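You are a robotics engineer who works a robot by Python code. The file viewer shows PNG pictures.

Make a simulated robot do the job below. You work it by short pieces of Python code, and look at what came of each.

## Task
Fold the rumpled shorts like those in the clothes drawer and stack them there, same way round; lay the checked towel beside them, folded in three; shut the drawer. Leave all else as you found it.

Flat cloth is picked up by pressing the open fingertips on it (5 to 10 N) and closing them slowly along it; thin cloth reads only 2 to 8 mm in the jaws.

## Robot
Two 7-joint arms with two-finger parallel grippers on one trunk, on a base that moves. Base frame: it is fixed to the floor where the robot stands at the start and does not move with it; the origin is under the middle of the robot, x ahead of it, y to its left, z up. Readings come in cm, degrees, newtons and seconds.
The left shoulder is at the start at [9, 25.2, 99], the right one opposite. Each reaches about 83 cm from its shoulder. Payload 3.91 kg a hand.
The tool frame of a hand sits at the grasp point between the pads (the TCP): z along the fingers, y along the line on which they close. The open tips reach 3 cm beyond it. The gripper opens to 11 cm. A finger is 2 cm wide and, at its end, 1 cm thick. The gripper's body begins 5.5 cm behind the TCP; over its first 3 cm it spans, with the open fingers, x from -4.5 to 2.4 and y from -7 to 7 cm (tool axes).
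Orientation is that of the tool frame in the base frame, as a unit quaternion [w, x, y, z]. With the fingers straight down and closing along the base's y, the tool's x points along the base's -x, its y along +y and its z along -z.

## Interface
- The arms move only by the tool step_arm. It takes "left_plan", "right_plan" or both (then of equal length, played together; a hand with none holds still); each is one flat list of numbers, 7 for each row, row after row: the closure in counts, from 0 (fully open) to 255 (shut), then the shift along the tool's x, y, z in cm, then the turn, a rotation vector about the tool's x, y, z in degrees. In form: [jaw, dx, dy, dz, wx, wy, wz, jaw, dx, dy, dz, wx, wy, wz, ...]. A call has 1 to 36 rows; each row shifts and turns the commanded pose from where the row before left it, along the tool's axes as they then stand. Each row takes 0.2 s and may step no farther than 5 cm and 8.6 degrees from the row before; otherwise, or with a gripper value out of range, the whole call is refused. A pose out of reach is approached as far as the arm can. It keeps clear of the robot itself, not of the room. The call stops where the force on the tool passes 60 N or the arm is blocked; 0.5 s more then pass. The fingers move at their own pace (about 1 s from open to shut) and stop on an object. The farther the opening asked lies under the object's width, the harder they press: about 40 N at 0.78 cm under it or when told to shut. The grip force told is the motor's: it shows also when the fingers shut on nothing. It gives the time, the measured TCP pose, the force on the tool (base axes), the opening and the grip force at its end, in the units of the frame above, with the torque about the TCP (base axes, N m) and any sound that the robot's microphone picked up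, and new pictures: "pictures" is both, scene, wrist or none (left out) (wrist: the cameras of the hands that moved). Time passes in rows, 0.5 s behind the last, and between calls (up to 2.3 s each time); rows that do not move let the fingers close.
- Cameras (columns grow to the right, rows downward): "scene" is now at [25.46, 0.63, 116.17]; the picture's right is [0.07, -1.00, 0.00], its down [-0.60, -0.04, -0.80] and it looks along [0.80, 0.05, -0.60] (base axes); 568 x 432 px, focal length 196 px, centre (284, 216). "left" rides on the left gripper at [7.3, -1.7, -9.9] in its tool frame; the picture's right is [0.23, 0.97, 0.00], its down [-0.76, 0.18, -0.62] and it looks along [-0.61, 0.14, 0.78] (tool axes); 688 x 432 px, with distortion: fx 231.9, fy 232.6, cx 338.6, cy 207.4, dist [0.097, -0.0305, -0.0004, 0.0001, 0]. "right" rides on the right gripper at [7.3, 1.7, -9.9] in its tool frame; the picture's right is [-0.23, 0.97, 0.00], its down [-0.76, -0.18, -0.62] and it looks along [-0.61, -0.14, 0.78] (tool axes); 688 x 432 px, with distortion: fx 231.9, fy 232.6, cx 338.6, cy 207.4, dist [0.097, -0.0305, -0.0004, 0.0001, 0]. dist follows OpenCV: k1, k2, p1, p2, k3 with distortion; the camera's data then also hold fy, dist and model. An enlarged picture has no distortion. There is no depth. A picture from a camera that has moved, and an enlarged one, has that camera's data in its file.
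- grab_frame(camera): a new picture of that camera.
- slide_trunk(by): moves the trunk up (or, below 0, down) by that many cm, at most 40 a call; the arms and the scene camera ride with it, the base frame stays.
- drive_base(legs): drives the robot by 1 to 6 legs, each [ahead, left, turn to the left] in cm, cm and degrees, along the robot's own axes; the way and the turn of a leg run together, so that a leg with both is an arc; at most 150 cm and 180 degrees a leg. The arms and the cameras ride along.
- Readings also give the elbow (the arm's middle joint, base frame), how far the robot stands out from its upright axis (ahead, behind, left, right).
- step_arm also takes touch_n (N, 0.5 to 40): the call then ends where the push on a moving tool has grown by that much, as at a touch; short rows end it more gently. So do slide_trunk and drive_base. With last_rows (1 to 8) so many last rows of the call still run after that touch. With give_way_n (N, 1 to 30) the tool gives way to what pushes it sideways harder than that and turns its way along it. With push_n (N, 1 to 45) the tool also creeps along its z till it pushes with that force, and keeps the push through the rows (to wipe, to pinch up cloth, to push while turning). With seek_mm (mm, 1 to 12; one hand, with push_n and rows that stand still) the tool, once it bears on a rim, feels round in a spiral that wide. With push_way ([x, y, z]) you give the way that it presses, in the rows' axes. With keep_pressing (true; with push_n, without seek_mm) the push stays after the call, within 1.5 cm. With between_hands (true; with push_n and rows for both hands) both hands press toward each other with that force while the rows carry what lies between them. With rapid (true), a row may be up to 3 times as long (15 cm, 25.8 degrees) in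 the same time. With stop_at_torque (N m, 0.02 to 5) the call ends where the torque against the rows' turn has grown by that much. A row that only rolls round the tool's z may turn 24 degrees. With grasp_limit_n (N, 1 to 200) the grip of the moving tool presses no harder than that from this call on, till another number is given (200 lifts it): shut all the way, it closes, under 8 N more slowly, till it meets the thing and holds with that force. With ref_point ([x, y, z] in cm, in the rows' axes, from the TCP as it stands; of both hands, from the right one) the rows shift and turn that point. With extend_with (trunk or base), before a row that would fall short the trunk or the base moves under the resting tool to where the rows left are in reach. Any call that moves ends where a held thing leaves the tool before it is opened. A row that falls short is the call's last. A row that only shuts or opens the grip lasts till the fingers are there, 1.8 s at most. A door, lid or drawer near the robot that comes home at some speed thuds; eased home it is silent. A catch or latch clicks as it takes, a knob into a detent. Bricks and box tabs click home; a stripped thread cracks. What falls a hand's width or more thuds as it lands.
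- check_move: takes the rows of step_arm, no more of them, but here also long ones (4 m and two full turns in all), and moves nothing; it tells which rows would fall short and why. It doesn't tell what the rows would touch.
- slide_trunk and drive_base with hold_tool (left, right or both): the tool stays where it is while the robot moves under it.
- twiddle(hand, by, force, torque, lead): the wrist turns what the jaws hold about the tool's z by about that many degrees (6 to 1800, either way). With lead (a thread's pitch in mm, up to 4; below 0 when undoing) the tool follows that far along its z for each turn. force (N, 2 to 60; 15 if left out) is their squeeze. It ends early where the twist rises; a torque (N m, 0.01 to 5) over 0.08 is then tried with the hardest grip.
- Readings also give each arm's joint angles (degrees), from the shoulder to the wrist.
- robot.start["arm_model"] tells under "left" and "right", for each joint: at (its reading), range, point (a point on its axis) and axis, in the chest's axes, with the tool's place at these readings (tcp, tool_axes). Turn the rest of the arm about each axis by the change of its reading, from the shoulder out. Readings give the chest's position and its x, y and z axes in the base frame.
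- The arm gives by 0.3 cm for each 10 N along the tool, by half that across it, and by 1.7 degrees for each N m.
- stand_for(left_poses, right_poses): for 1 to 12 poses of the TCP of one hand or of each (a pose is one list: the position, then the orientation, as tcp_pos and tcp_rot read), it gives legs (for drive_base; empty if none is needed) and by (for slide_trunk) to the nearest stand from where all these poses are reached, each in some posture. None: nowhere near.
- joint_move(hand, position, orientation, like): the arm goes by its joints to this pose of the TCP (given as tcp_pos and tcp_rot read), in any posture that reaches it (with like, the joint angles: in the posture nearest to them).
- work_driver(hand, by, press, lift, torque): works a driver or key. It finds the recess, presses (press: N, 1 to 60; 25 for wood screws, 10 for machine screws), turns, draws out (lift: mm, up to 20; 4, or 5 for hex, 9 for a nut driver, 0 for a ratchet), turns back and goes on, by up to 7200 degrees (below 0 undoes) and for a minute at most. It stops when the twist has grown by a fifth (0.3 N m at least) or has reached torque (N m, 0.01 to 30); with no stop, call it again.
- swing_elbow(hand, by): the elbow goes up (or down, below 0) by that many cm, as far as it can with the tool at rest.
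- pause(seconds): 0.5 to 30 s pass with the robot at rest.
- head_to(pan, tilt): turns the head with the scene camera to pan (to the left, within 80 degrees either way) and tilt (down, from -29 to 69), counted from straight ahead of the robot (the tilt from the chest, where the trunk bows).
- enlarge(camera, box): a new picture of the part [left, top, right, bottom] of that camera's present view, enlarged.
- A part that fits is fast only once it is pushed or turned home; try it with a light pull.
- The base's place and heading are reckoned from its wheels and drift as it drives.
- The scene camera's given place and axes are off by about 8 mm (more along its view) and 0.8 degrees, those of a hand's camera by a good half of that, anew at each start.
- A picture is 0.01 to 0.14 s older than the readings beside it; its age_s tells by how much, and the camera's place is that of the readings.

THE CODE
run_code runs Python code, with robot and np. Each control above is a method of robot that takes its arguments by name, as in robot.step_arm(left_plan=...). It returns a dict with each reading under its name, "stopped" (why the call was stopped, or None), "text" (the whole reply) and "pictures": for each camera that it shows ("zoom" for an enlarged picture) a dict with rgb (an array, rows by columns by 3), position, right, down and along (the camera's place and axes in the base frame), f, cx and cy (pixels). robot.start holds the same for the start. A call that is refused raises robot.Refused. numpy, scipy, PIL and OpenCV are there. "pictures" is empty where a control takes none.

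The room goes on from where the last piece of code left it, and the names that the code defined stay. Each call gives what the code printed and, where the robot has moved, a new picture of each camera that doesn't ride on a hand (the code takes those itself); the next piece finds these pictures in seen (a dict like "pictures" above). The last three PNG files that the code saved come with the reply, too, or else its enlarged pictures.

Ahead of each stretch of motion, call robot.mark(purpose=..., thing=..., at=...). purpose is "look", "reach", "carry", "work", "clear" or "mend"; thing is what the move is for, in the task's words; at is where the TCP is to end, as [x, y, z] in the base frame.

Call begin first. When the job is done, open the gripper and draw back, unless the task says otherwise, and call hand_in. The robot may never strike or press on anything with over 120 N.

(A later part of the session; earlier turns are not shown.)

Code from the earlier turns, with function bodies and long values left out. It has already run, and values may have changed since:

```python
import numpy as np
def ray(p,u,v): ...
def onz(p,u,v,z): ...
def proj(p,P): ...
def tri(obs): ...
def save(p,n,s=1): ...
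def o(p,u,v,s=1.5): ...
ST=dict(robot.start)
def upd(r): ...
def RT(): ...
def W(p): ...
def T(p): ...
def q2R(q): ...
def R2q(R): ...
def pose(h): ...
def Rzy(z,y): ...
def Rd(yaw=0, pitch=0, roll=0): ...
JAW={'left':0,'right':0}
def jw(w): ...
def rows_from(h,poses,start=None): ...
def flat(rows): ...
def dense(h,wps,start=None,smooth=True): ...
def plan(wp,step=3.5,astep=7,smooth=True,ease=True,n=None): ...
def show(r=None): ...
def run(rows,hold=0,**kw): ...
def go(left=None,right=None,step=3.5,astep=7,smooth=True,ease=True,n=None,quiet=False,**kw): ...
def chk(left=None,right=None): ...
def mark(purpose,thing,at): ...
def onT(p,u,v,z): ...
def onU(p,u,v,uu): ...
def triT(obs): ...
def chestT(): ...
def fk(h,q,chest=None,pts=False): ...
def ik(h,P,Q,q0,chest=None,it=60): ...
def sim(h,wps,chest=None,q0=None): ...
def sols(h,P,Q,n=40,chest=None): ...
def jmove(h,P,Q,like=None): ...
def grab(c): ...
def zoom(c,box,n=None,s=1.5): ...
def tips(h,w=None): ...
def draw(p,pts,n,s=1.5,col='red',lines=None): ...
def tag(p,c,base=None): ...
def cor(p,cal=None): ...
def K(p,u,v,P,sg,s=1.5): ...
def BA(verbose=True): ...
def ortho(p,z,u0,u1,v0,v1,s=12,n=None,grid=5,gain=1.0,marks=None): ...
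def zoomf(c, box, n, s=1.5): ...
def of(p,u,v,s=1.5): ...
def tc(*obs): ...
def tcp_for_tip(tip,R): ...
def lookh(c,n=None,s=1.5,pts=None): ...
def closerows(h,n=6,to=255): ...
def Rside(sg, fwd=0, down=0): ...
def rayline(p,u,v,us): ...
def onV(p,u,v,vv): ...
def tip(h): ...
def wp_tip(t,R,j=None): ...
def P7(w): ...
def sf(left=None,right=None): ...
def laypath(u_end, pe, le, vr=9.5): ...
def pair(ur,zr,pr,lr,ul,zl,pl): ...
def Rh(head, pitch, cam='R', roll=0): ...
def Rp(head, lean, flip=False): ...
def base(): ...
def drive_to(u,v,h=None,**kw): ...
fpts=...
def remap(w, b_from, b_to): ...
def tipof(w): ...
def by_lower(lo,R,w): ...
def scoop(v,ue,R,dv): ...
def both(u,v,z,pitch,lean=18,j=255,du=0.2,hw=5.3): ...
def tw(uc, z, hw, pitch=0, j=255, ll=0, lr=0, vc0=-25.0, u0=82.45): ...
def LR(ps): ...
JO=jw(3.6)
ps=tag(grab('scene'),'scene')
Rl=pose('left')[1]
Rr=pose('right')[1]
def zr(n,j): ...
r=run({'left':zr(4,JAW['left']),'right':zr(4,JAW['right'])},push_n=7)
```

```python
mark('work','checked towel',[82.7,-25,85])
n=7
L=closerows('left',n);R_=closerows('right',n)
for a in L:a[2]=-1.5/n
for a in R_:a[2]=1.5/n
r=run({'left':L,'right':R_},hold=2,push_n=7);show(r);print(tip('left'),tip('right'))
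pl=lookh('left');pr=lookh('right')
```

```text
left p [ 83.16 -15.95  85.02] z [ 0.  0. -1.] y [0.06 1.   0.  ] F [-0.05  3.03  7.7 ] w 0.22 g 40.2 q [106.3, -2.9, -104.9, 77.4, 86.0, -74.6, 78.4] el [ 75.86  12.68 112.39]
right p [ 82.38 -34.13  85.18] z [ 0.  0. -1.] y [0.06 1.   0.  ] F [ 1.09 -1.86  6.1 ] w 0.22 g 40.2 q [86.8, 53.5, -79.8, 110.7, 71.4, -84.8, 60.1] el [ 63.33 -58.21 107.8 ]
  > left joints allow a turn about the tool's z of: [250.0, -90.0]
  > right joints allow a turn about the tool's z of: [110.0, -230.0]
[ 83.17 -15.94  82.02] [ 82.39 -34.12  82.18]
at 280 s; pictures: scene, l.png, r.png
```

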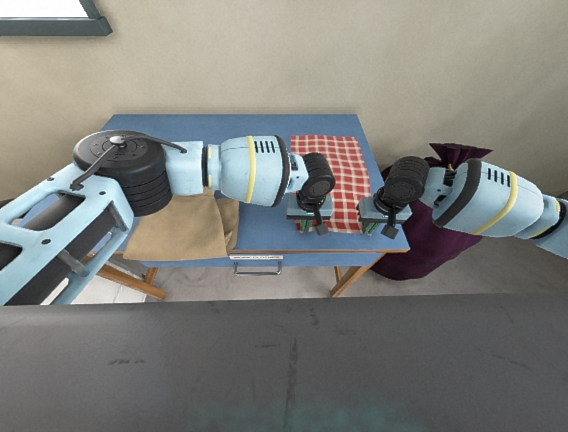

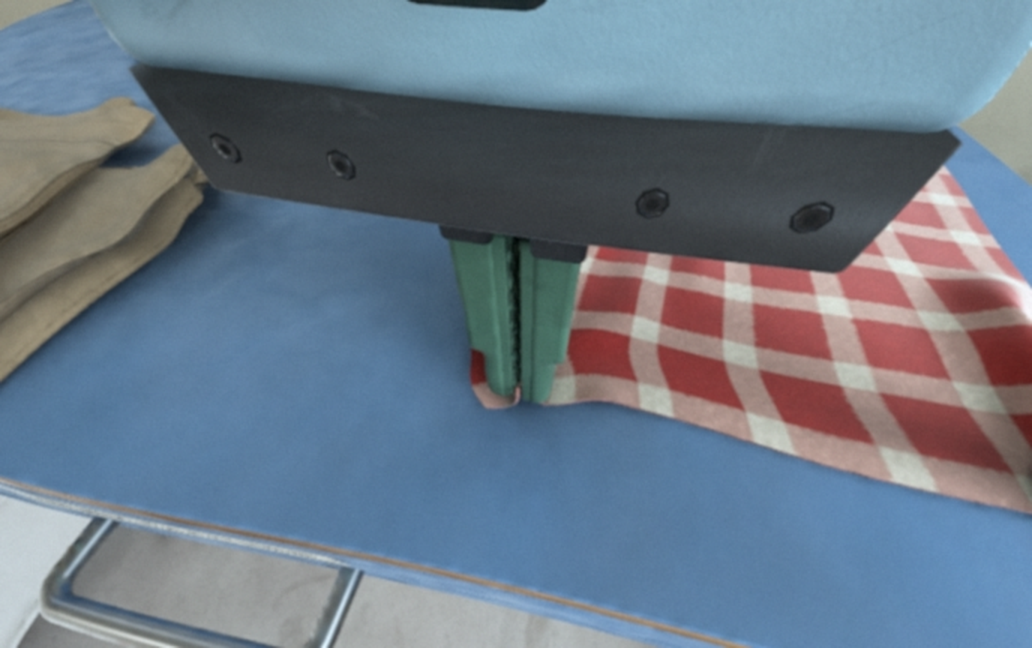

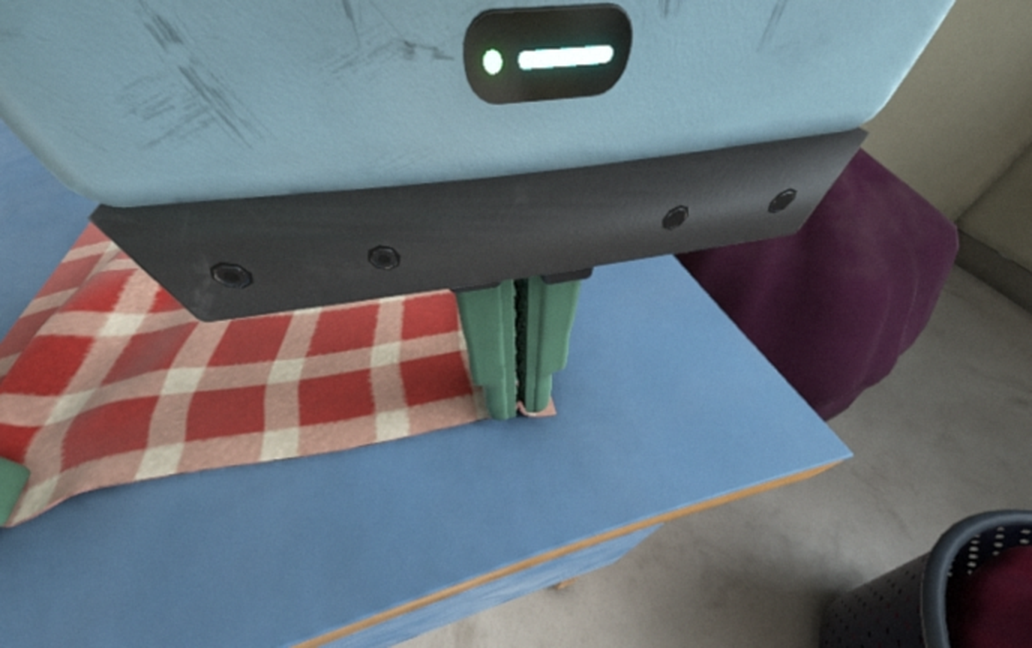

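```python
mark('work','checked towel',[68,-24,90.5])
r=go(**LR([tw(81.5,83.8,9.1),tw(77,86,9.1,-3),tw(68,87.5,9.1,-10)]),step=2.5);print(tip('left'),tip('right'))
pl=lookh('left');pr=lookh('right');ps=tag(grab('scene'),'scene');ortho(ps,82,60,130,-50,10,12,'o.png')
```

```text
left p [ 69.12 -15.07  90.2 ] z [-0.18  0.   -0.98] y [ 0.06  1.   -0.01] F [-0.2  -0.03  0.  ] w 0.22 g 40.0 q [108.3, 1.3, -99.8, 103.0, 93.3, -79.6, 97.3] el [ 76.31  15.08 113.79]
right p [ 68.01 -33.16  90.21] z [-0.18  0.01 -0.98] y [ 0.06  1.   -0.  ] F [ 0.23 -0.17 -0.2 ] w 0.22 g 40.2 q [86.6, 63.5, -78.6, 136.5, 82.9, -92.6, 75.5] el [ 59.07 -61.68 109.9 ]
  > left joints allow a turn about the tool's z of: [270.0, -70.0]
  > right joints allow a turn about the tool's z of: [90.0, -240.0]
[ 68.58 -15.06  87.25] [ 67.48 -33.14  87.26]
at 282 s; pictures: scene, l.png, r.png, o.png
```

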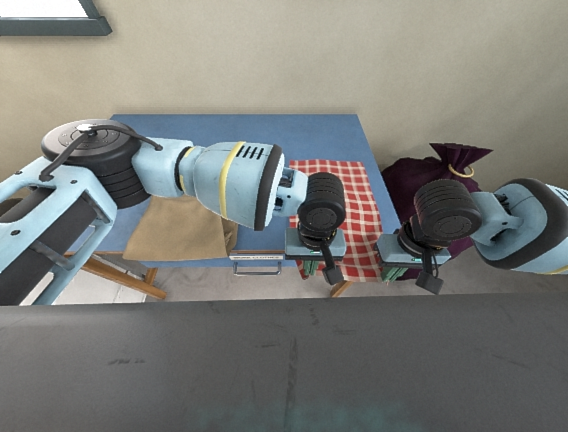

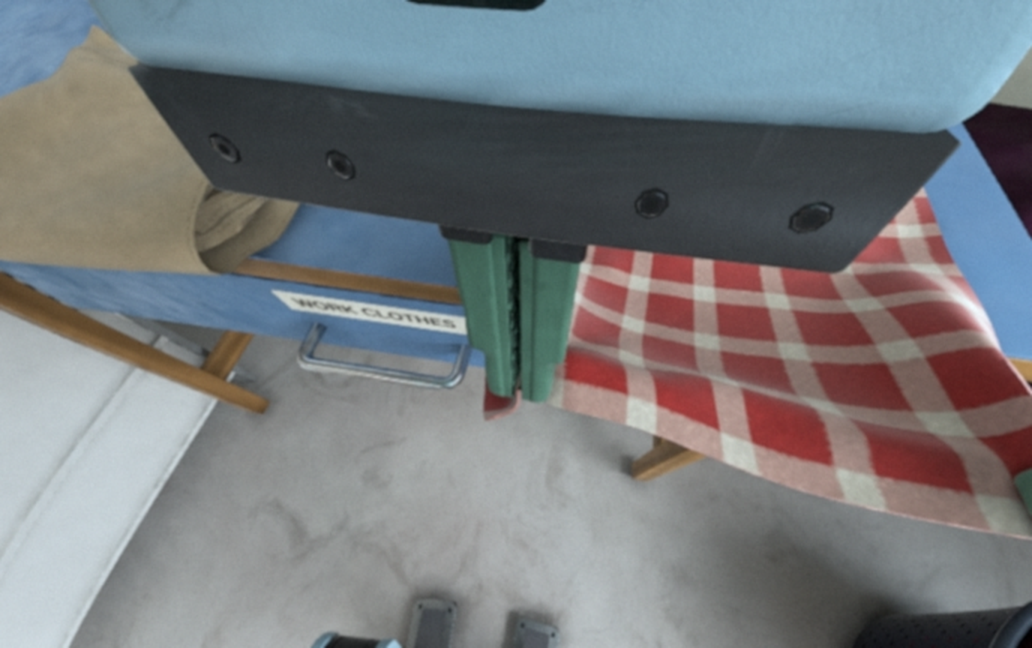

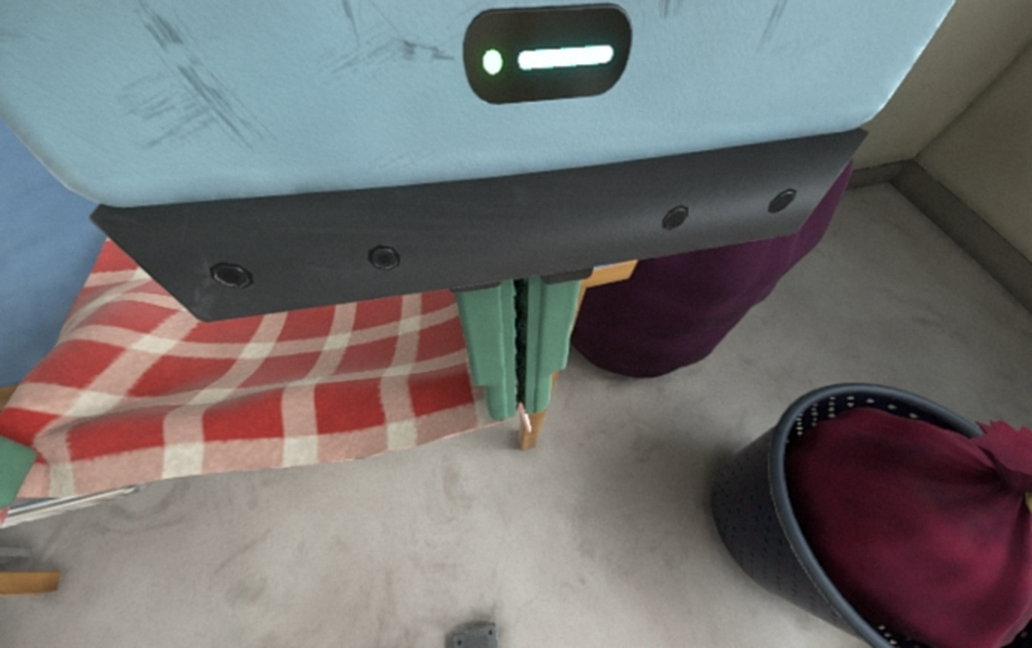

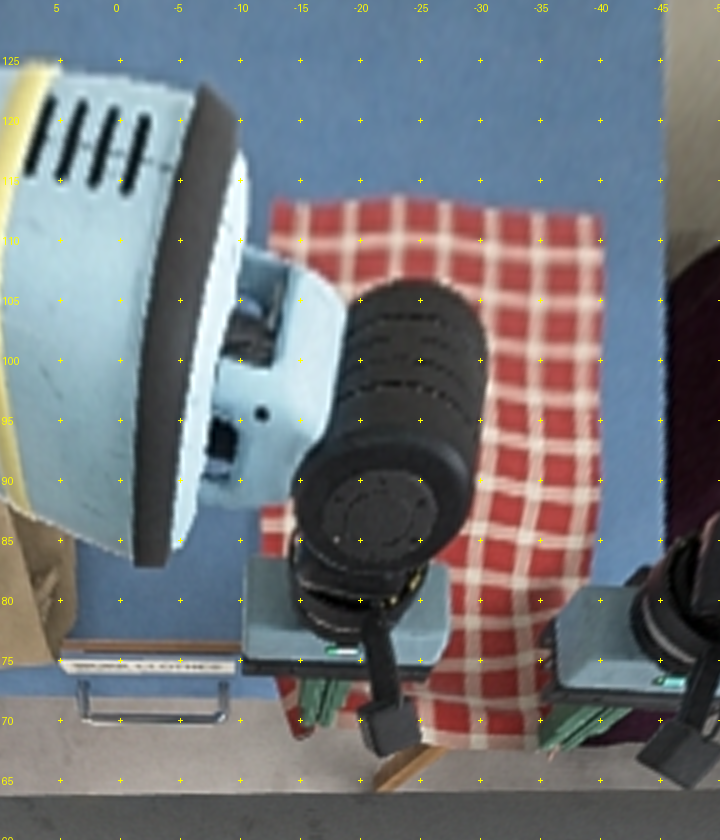

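```python
b0=base();b1=np.array([50,-7.6,0.2])
A=[tw(73.5,94,9.1,-12)]
for pt,ll in((-50,-20),(-40,-16),(-30,-12)):
    B=[tw(90.5,91.5,9.1,pt*0.7,255,ll*0.7),tw(94.2,83.2,9.1,pt,255,ll)]
    Bm=[tuple(remap(w,b1,b0) for w in p) for p in B]
    print(pt);chk(**LR(A+Bm))
print(ST['stands out from its upright axis'] if 'stands out from its upright axis' in ST else [ (k,v) for k,v in ST.items() if 'stand' in k])
```

```text
-50
left hand would fall short: row 3 (row 3: the arm would meet the robot's body; short by 1.4 cm and 2.0 degrees; the last pose is in reach with the trunk moved by -5.0 cm; with extend_with the robot looks for a place from which the rows are in reach)
-40
every row is in reach
-30
every row is in reach
[('stands out', [45.0, 28.0, 31.0, 60.0])]
at 282 s; pictures: scene
```

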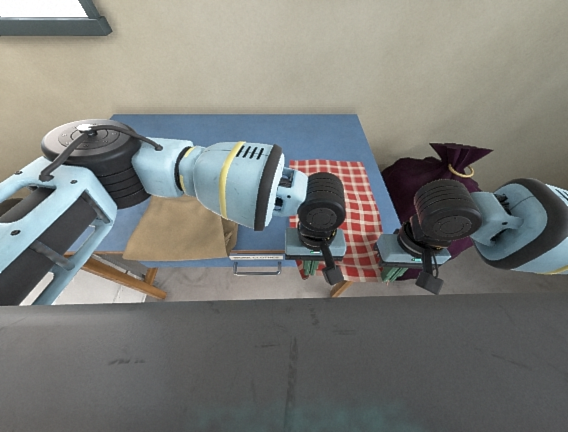

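```python
mark('work','checked towel',[96,-25.7,86])
r=go(**LR([tw(70.5,91.5,9.1,-13,vc0=-25.3),tw(73.5,93.8,9.1,-16,255,-5,vc0=-25.7)]),step=2.5,quiet=True)
drive_to(50,-7.6,0.2);print(tip('left'),tip('right'))
pl=lookh('left');pr=lookh('right');ps=tag(grab('scene'),'scene');ortho(ps,82,70,125,-50,10,12,'o.png')
```

```text
left p [ 86.9  -15.33  96.66] z [-0.28 -0.07 -0.96] y [ 0.04  1.   -0.08] F [-0.24  0.27  0.2 ] w 0.22 g 39.3 q [111.3, 3.2, -91.7, 91.9, 104.2, -84.7, 84.9] el [ 88.51  16.62 115.93]
right p [ 85.75 -33.76  96.71] z [-0.27  0.02 -0.96] y [ 0.07  1.   -0.  ] F [ 0.11 -0.08  0.  ] w 0.22 g 39.9 q [95.0, 59.1, -72.5, 123.0, 98.0, -102.7, 68.4] el [ 74.05 -59.7  111.89]
base [49.51 -7.24 -0.3 ]
[ 86.07 -15.54  93.78] [ 84.93 -33.7   93.83]
at 286 s; pictures: scene, l.png, r.png, o.png
```

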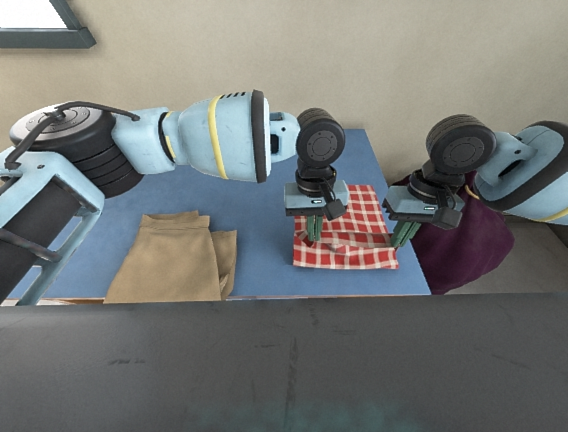

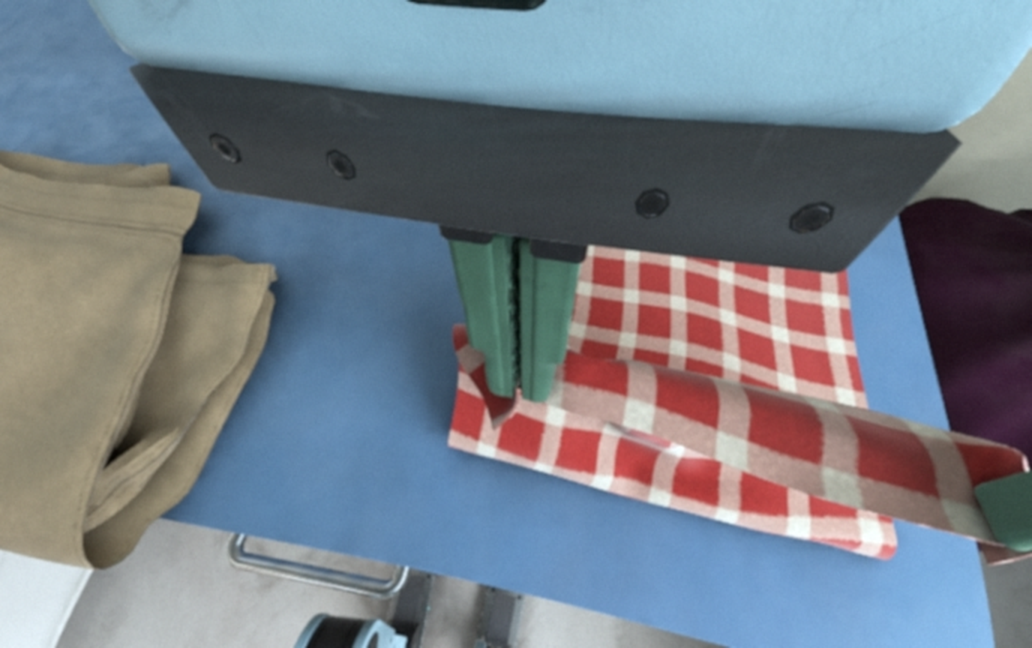

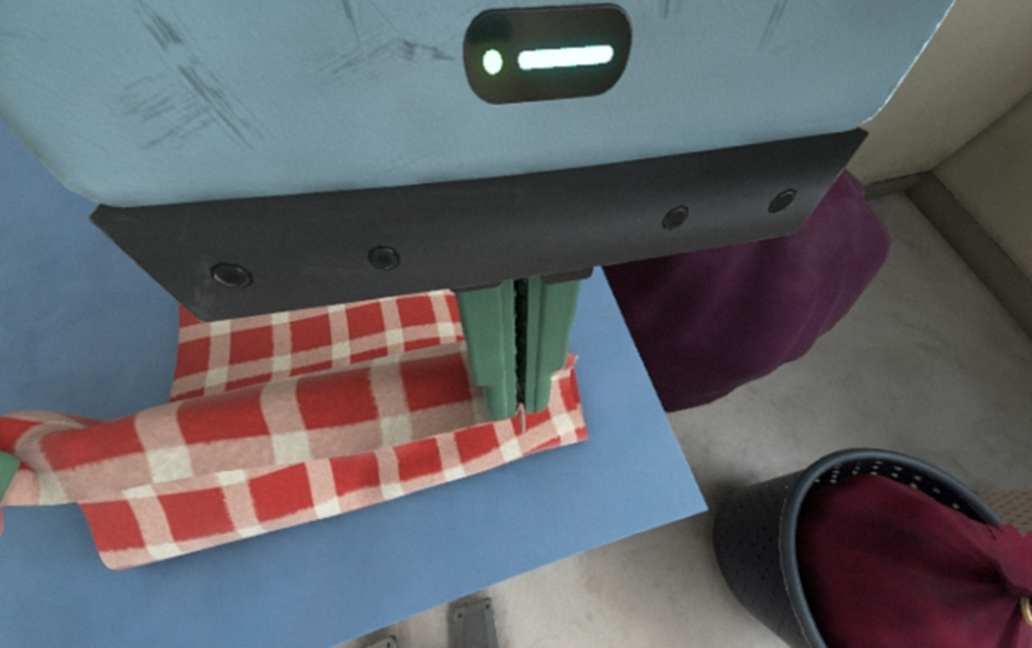

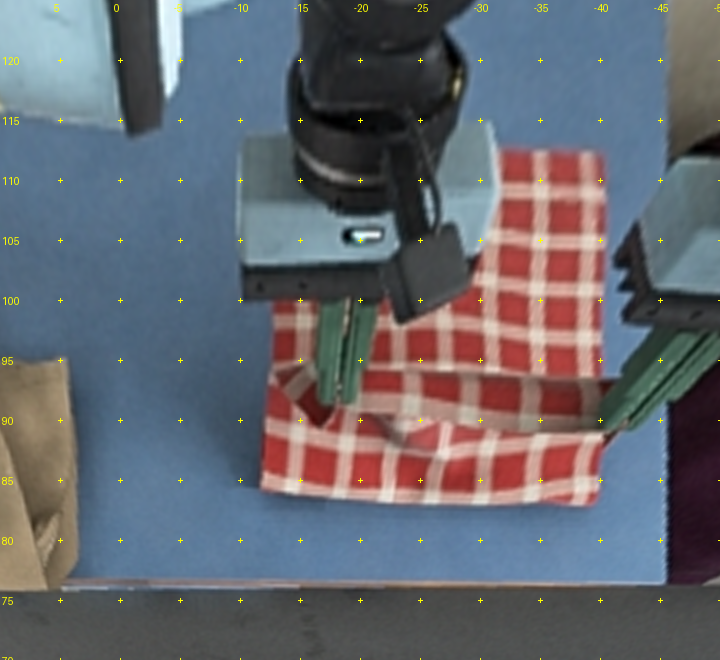

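```python
for pt,ll in((-65,-35),(-60,-30),(-55,-30),(-55,-20),(-50,-25),(-50,-12),(-45,-15)):
    B=[tw(89.5,90.5,9.1,-16+(pt+16)*0.55,255,ll*0.6),tw(92,83.8,9.1,pt,255,ll)]
    print(pt,ll);chk(**LR(B))
```

```text
-65 -35
every row is in reach
-60 -30
every row is in reach
-55 -30
every row is in reach
-55 -20
left hand would fall short: row 2 (row 2: the arm is stretched; short by 0.9 cm and 2.0 degrees; the last pose is in reach with the trunk moved by -15.0 cm; with extend_with the robot looks for a place from which the rows are in reach)
-50 -25
every row is in reach
-50 -12
left hand would fall short: row 2 (row 2: the arm would meet the robot's body; short by 1.2 cm and 3.0 degrees; the last pose is in reach with the trunk moved by -5.0 cm; with extend_with the robot looks for a place from which the rows are in reach)
-45 -15
every row is in reach
at 286 s; pictures: scene
```

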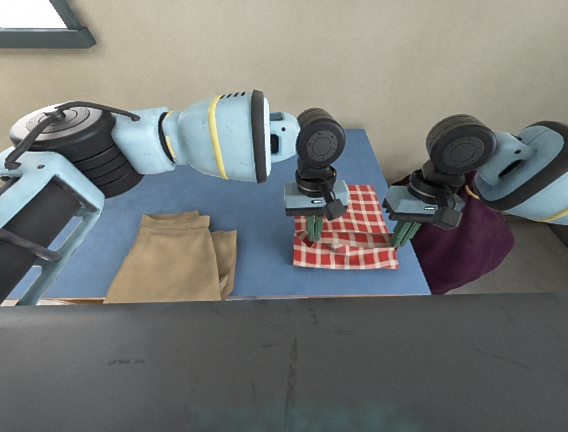

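```python
def twp(uc,z,hw,pl_,pr_,ll=0,lr=0,j=255,vc0=-25.0):
    return tw(uc,z,hw,pl_,j,ll,lr,vc0)[0],tw(uc,z,hw,pr_,j,ll,lr,vc0)[1]
B=[twp(90,90.3,9.2,-36,-39,-15),twp(92.3,84.3,9.3,-50,-55,-25)]
mark('work','checked towel',[94.5,-25.6,86])
r=go(**LR(B),step=2.2,astep=6);print(tip('left'),tip('right'))
pl=lookh('left');pr=lookh('right');ps=tag(grab('scene'),'scene');ortho(ps,82.3,72,120,-50,0,16,'o.png')
```

```text
left p [ 94.91 -15.19  86.07] z [-0.72 -0.38 -0.58] y [-0.27  0.92 -0.28] F [-0.37 -1.57 -0.1 ] w 0.22 g 39.8 q [91.0, -6.3, -85.0, 37.6, 122.0, -95.7, 49.8] el [ 85.61  11.14 104.91]
right p [ 94.27 -34.96  86.  ] z [-0.82  0.05 -0.58] y [0.06 1.   0.  ] F [ 0.13  1.13 -0.1 ] w 0.22 g 40.2 q [100.4, 31.5, -105.6, 60.7, 120.8, -112.1, 33.2] el [ 84.27 -47.54 109.72]
  > left joints allow a turn about the tool's z of: [220.0, -130.0]
  > right joints allow a turn about the tool's z of: [150.0, -200.0]
[ 92.75 -16.34  84.33] [ 91.82 -34.81  84.27]
at 288 s; pictures: scene, l.png, r.png, o.png
```

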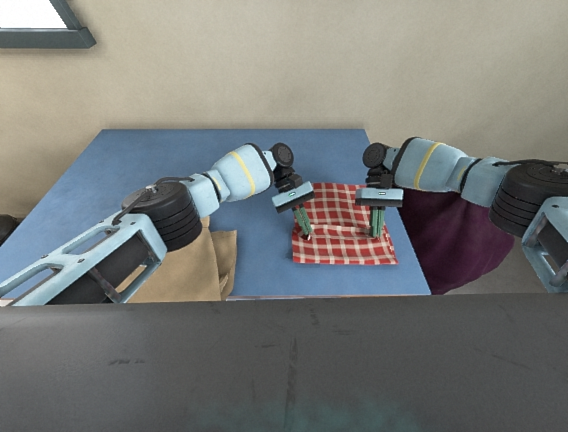

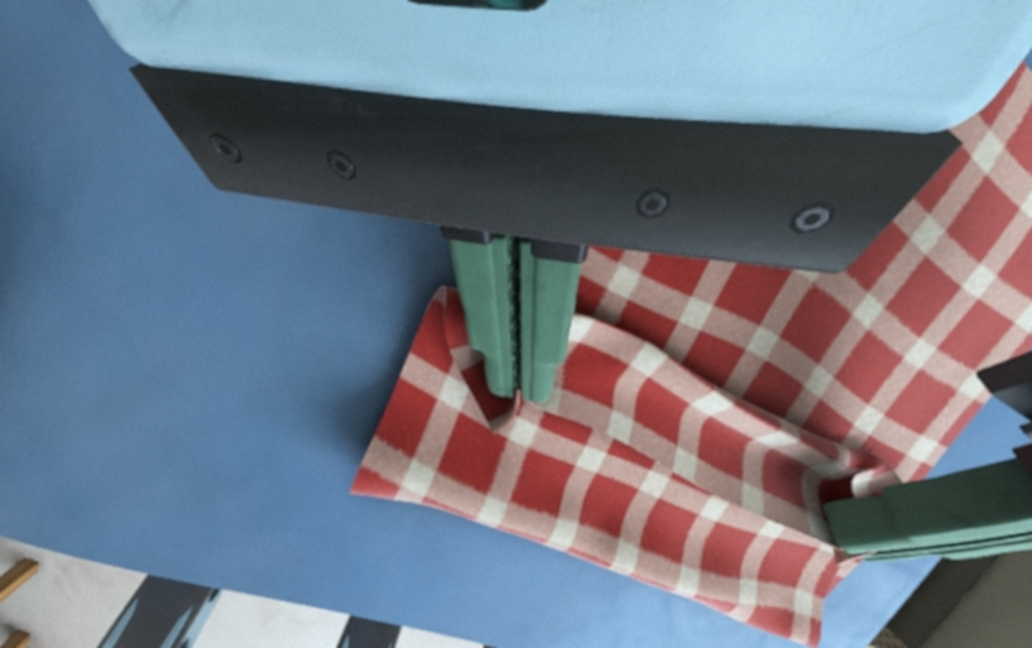

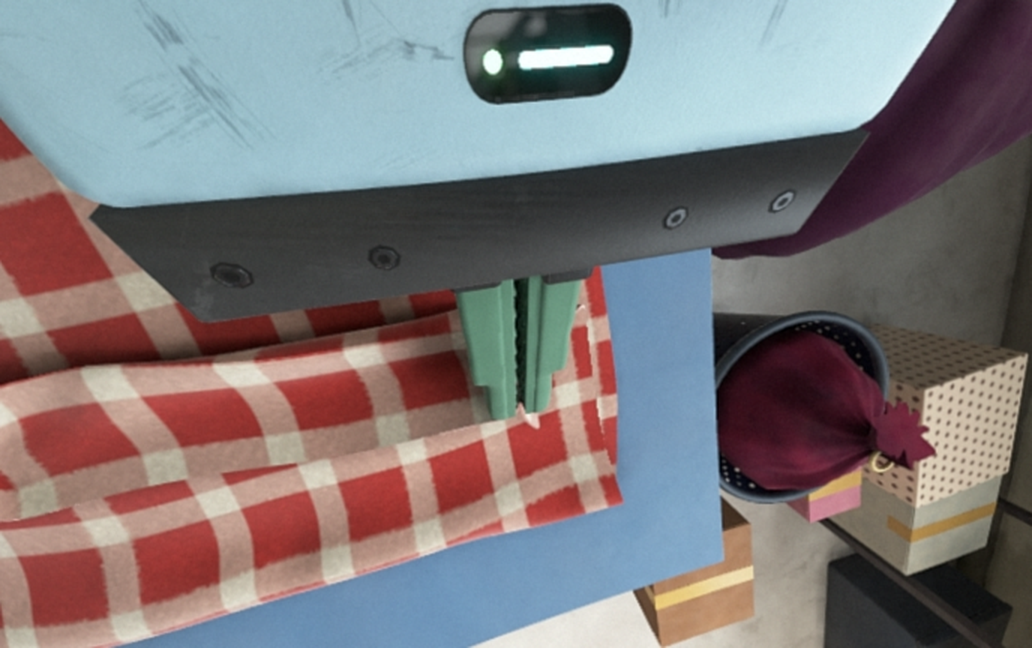

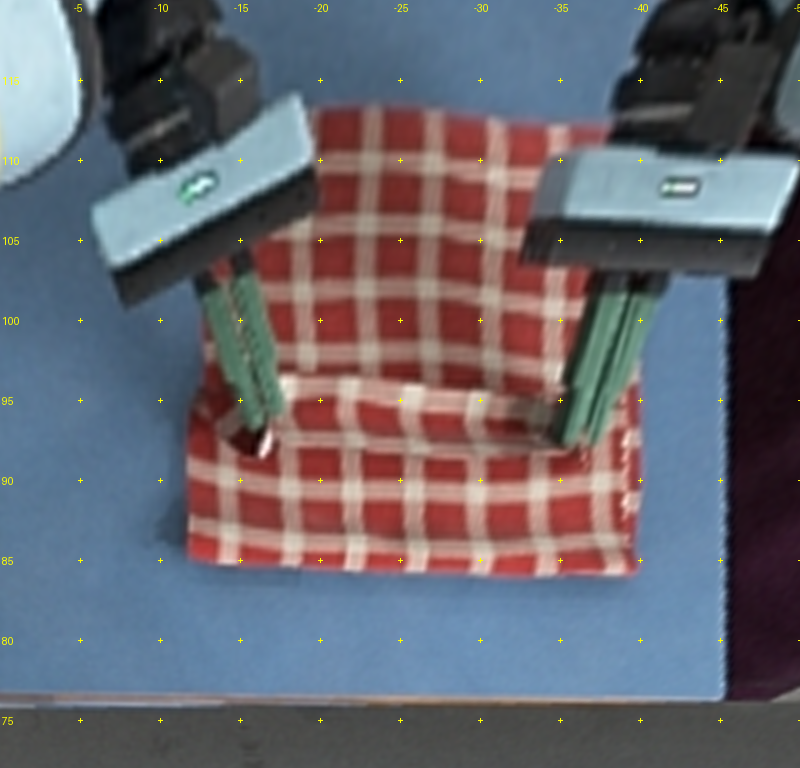

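```python
mark('mend','checked towel',[88,-25.3,87.5])
B=[twp(89.5,88.6,9.2,-52,-57,-25),twp(85,88.2,9.2,-56,-62,-25)]
chk(**LR(B))
r=go(**LR(B),step=2.0,astep=6);print(tip('left'),tip('right'))
pl=lookh('left');pr=lookh('right');ps=tag(grab('scene'),'scene');ortho(ps,82.3,72,120,-50,0,16,'o.png')
```

```text
every row is in reach
left p [ 87.97 -14.85  89.71] z [-0.77 -0.37 -0.51] y [-0.29  0.93 -0.24] F [ 0.1 -1.3  0.2] w 0.22 g 40.4 q [89.4, 5.0, -84.3, 66.8, 126.1, -89.0, 67.5] el [ 85.92  17.74 103.9 ]
right p [ 87.09 -34.55  89.7 ] z [-0.88  0.05 -0.47] y [ 0.06  1.   -0.  ] F [0.06 0.92 0.1 ] w 0.22 g 40.5 q [105.0, 41.0, -110.0, 82.6, 129.8, -109.7, 44.3] el [ 81.74 -52.29 112.32]
  > left joints allow a turn about the tool's z of: [240.0, -120.0]
  > right joints allow a turn about the tool's z of: [140.0, -220.0]
[ 85.65 -15.98  88.18] [ 84.44 -34.4   88.29]
at 290 s; pictures: scene, l.png, r.png, o.png
```

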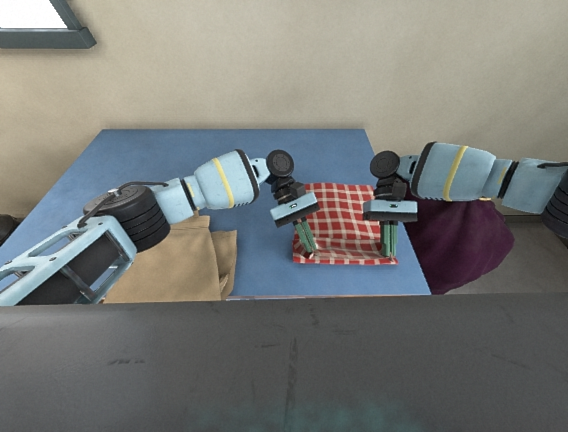

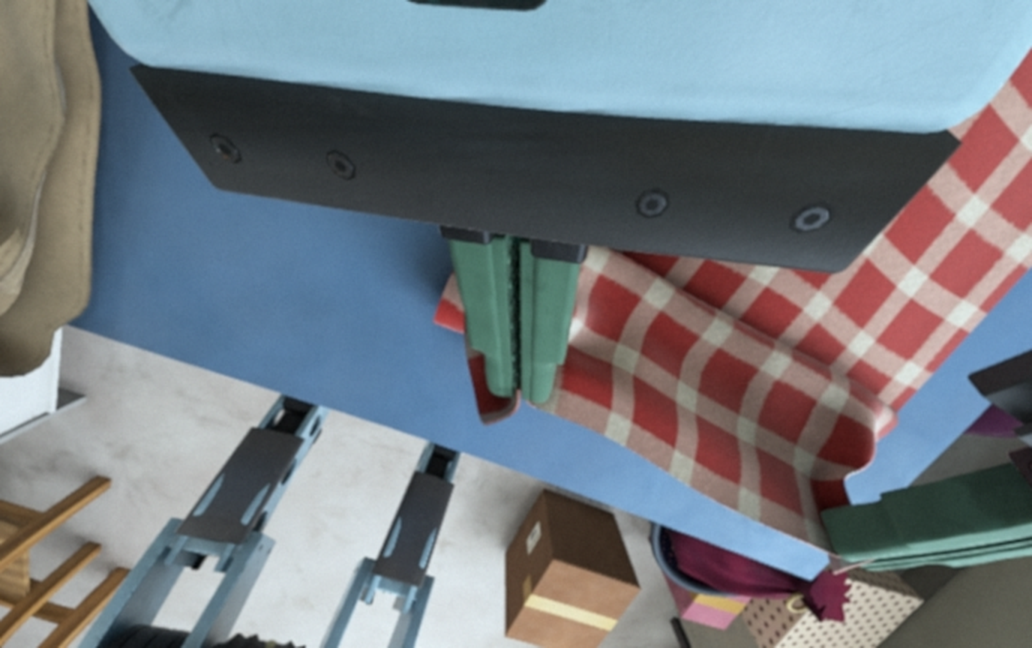

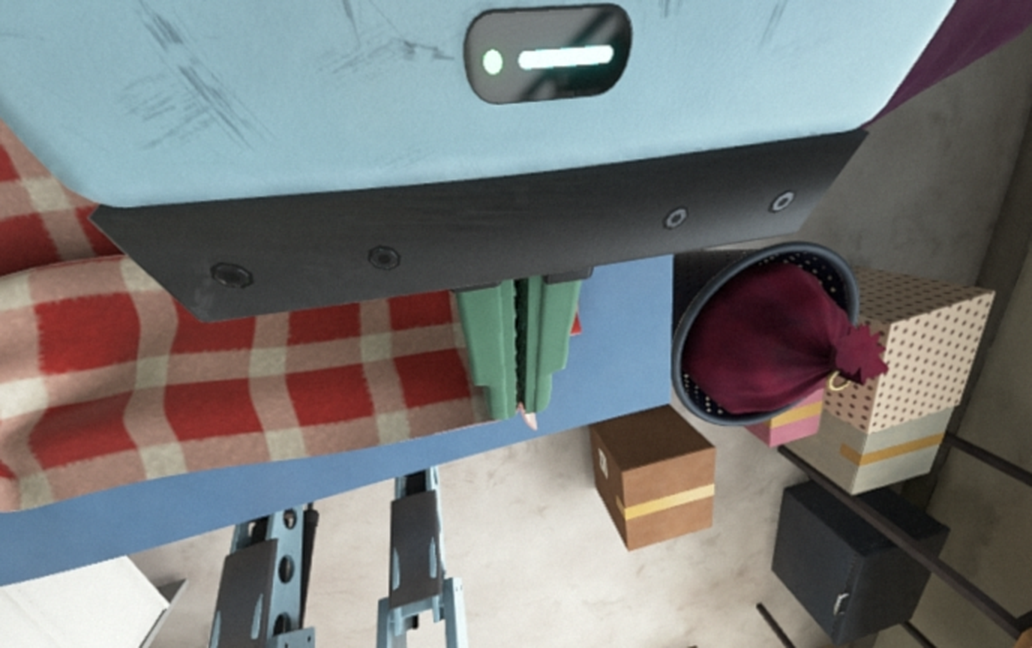

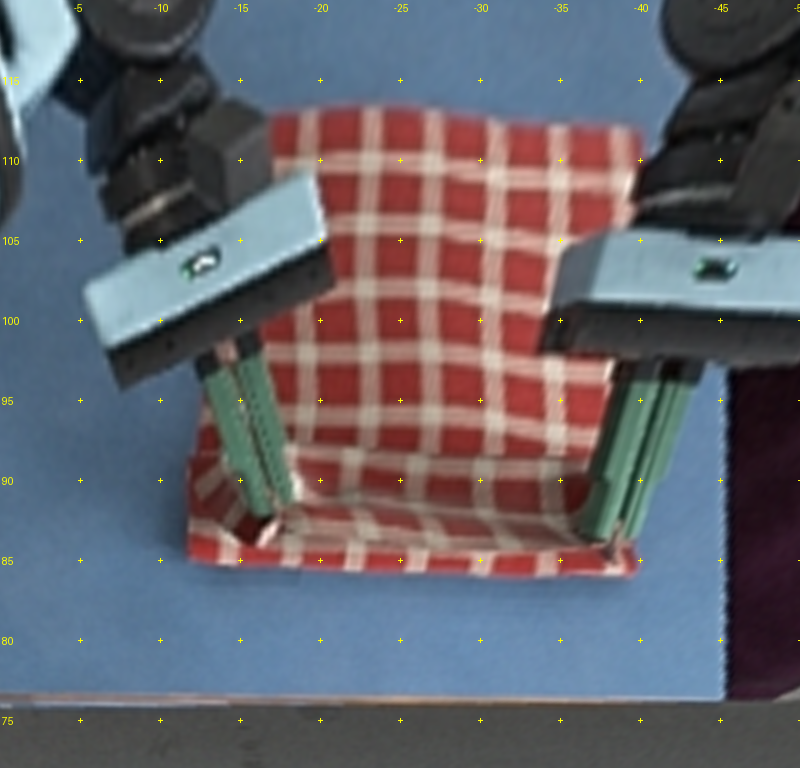

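```python
mark('mend','checked towel',[69.7,-24.2,85.5])
B=[twp(81,93.5,9.2,-50,-54,-18),twp(73.5,91.5,9.2,-44,-46,-10),twp(67.3,83.2,9.2,-40,-40,-5)]
C=[twp(70.5,86.8,9.2,-52,-55,-10),twp(75.5,89.2,9.2,-60,-65,-16),twp(82,88.2,9.2,-60,-65,-24),twp(88,86,9.2,-55,-62,-26)]
rr=chk(**LR(B+C))
if 'short' not in rr['text']:
    r=go(**LR(B),step=2.6,astep=6);print(tip('left'),tip('right'))
    pl=lookh('left');pr=lookh('right');ps=tag(grab('scene'),'scene');ortho(ps,82.3,72,120,-50,0,16,'o.png')
```

```text
every row is in reach
left p [ 69.83 -14.74  85.56] z [-0.65 -0.05 -0.76] y [ 0.    1.   -0.07] F [-0.17 -0.23  0.  ] w 0.22 g 40.0 q [91.1, 3.0, -99.6, 102.1, 106.3, -75.5, 93.3] el [ 85.99  16.55 103.89]
right p [ 68.6  -33.32  85.5 ] z [-0.64  0.04 -0.77] y [0.06 1.   0.01] F [-0.13  0.18 -0.1 ] w 0.22 g 40.2 q [102.3, 63.0, -115.7, 133.8, 100.5, -79.4, 69.4] el [ 72.24 -61.07 112.42]
  > left joints allow a turn about the tool's z of: [260.0, -110.0]
  > right joints allow a turn about the tool's z of: [100.0, -240.0]
[ 67.88 -14.89  83.29] [ 66.68 -33.19  83.2 ]
at 293 s; pictures: scene, l.png, r.png, o.png
```

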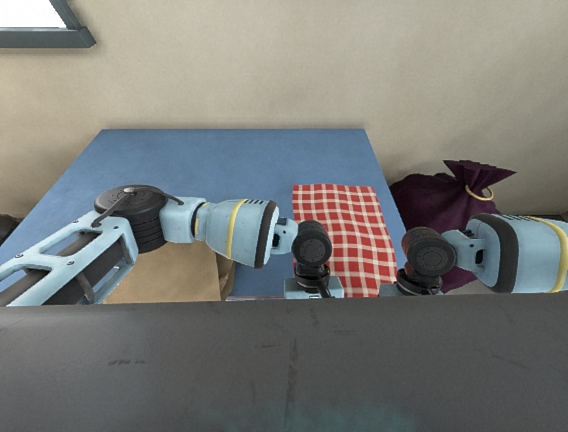

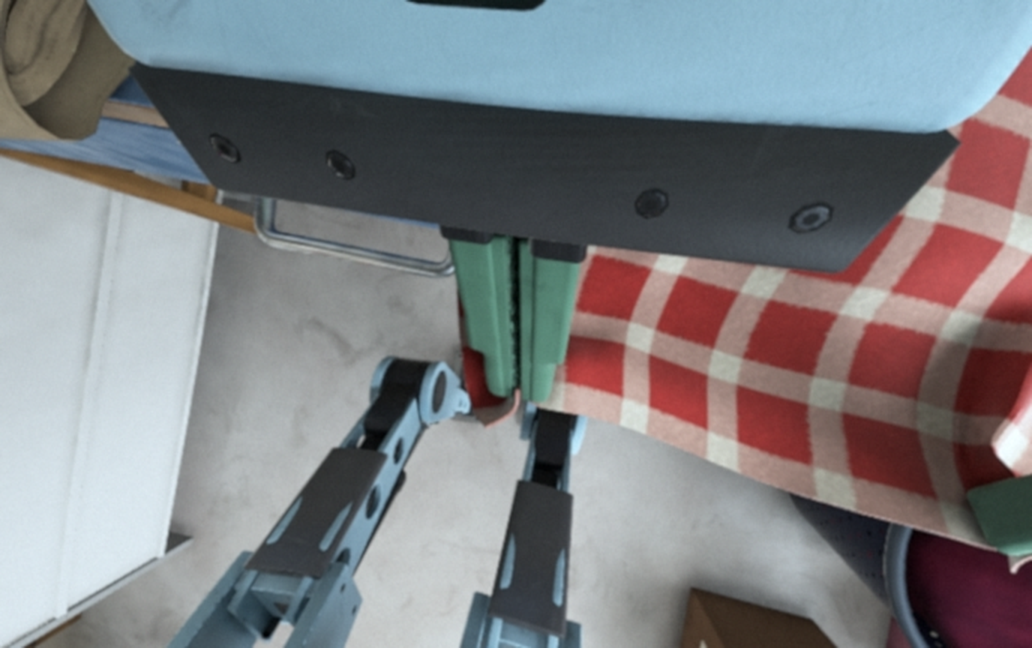

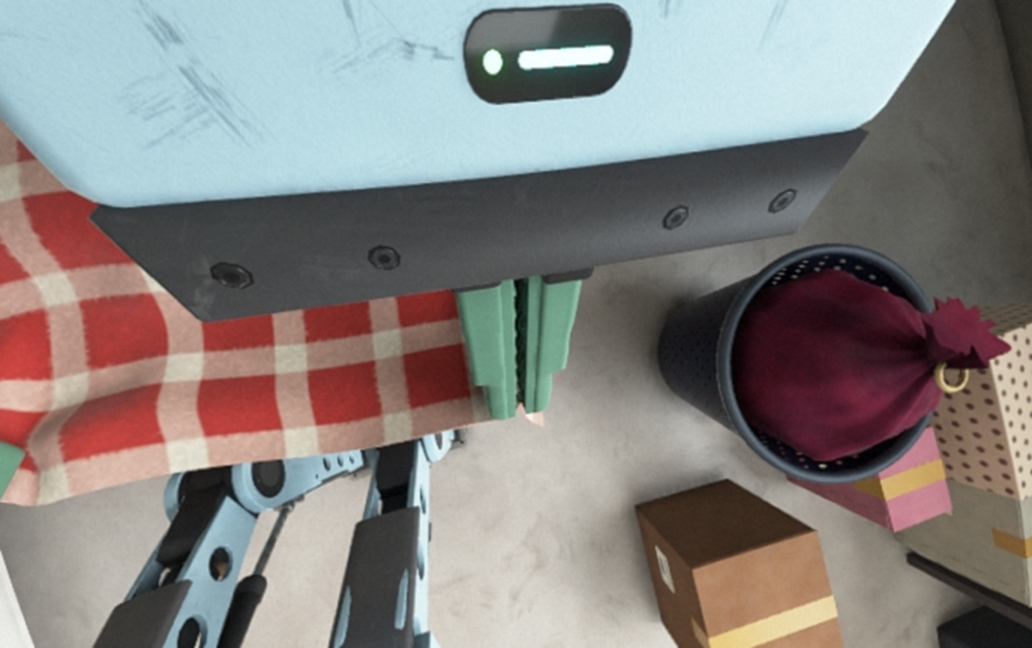

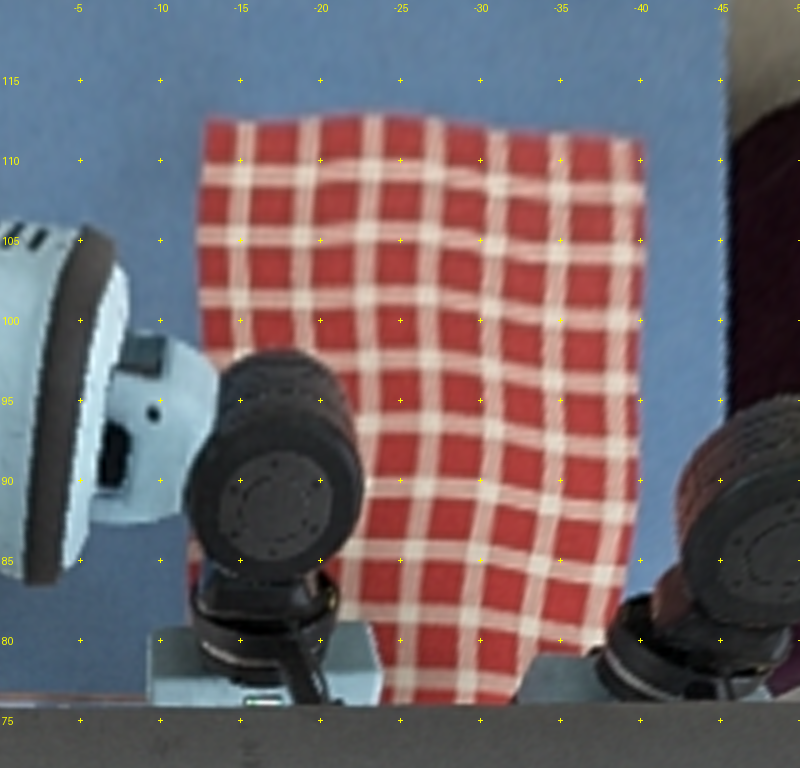

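```python
mark('work','checked towel',[90.5,-25.4,87.5])
C=[twp(70.3,86.3,9.2,-52,-55,-10),twp(75.2,88.6,9.2,-60,-65,-16),twp(81.5,87.8,9.2,-60,-65,-24),twp(87.5,86,9.2,-55,-62,-26)]
r=go(**LR(C),step=2.2,astep=6);print(tip('left'),tip('right'))
pl=lookh('left');pr=lookh('right');ps=tag(grab('scene'),'scene');ortho(ps,82.3,72,120,-50,0,16,'o.png')
```

```text
left p [ 90.29 -14.93  87.64] z [-0.76 -0.39 -0.52] y [-0.3   0.92 -0.25] F [-0.15 -1.03  0.2 ] w 0.22 g 40.4 q [89.0, 1.7, -85.1, 56.9, 125.5, -91.1, 61.3] el [ 85.7   15.8  103.79]
right p [ 89.62 -34.7   87.34] z [-0.88  0.05 -0.47] y [ 0.06  1.   -0.  ] F [-0.42  0.75 -0.4 ] w 0.22 g 40.6 q [102.4, 35.8, -110.8, 71.7, 128.5, -111.4, 38.5] el [ 83.19 -49.83 110.8 ]
  > left joints allow a turn about the tool's z of: [240.0, -120.0]
  > right joints allow a turn about the tool's z of: [150.0, -210.0]
[ 88.   -16.08  86.08] [ 86.97 -34.54  85.94]
at 295 s; pictures: scene, l.png, r.png, o.png
```

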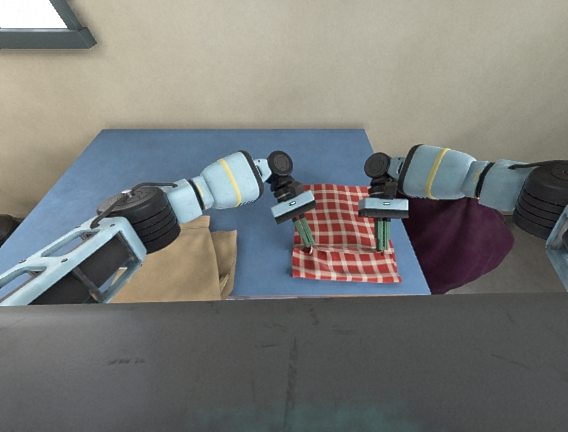

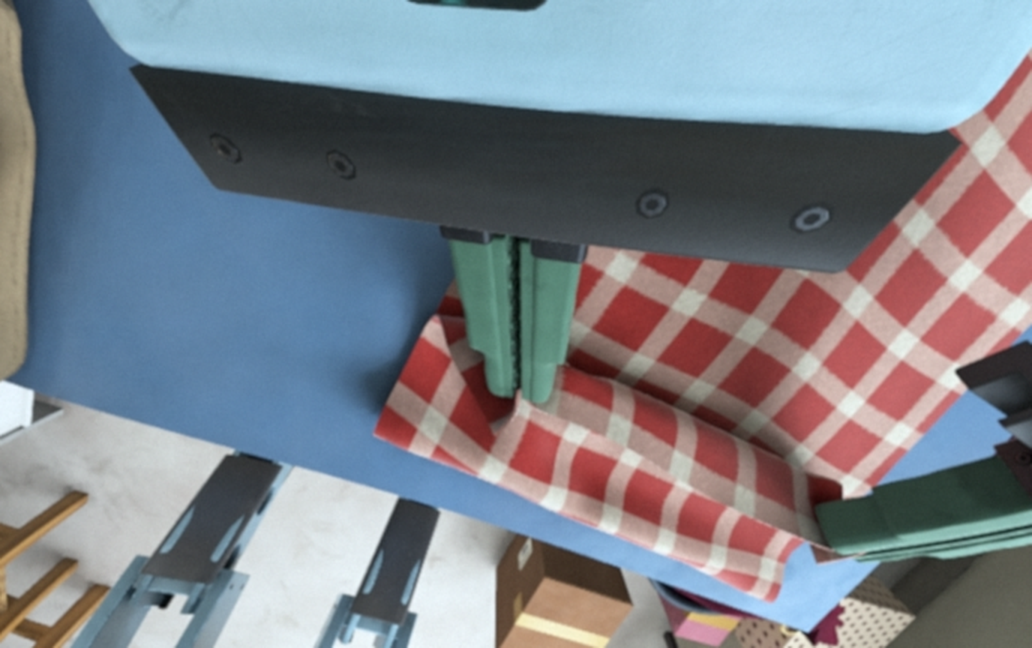

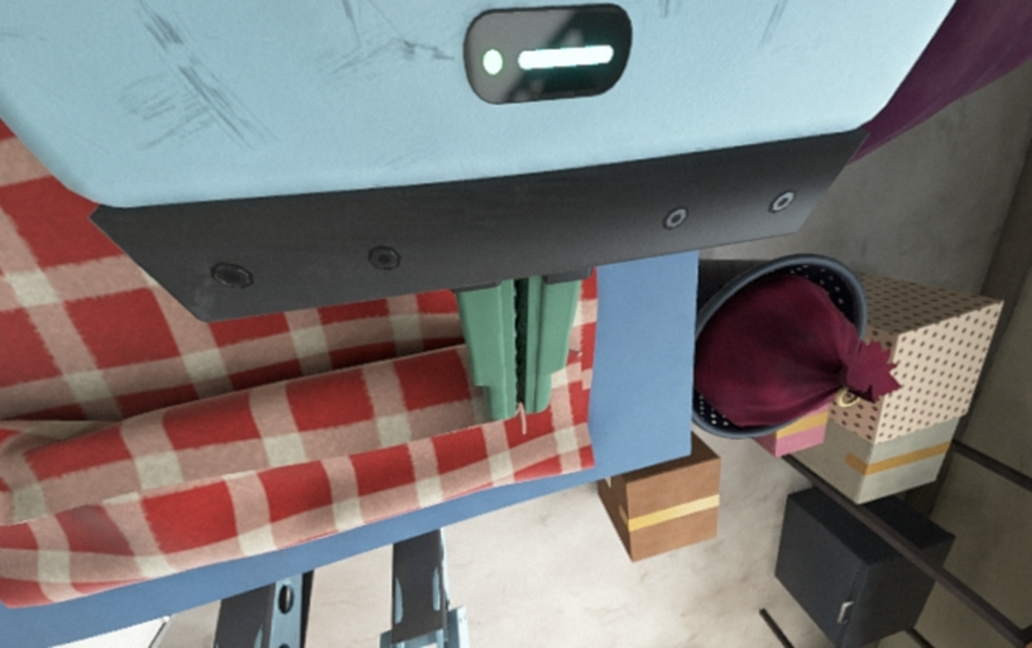

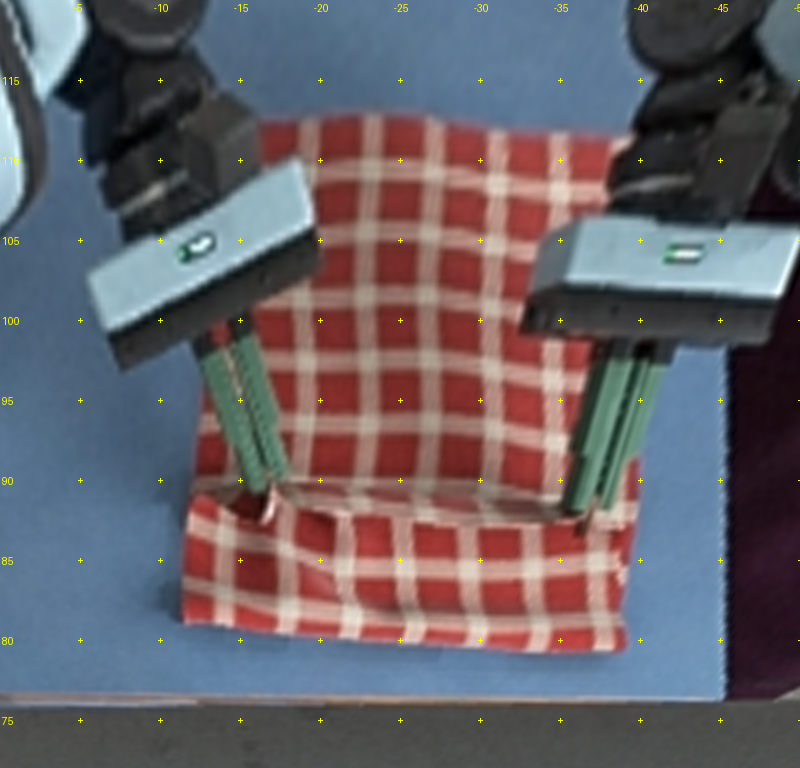

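```python
C=[twp(90.6,85.6,9.2,-57,-68,-28)]
chk(**LR(C))
r=go(**LR(C),step=1.2,astep=6);print(tip('left'),tip('right'))
pl=lookh('left');pr=lookh('right');ps=tag(grab('scene'),'scene');ortho(ps,82.3,72,120,-50,0,16,'o.png')
```

```text
every row is in reach
left p [ 93.43 -15.06  87.  ] z [-0.76 -0.43 -0.48] y [-0.34  0.9  -0.26] F [ 0.13 -1.5  -0.3 ] w 0.22 g 39.8 q [89.3, -3.5, -83.7, 42.1, 126.6, -96.0, 54.8] el [ 85.57  12.75 103.9 ]
right p [ 92.8  -34.9   86.74] z [-0.93  0.07 -0.37] y [0.07 1.   0.  ] F [0.25 1.05 0.  ] w 0.22 g 40.4 q [106.8, 23.3, -130.9, 53.0, 142.8, -115.2, 23.8] el [ 86.31 -43.68 111.47]
  > left joints allow a turn about the tool's z of: [230.0, -130.0]
  > right joints allow a turn about the tool's z of: [150.0, -190.0]
[ 91.14 -16.34  85.55] [ 90.02 -34.7   85.63]
at 297 s; pictures: scene, l.png, r.png, o.png
```

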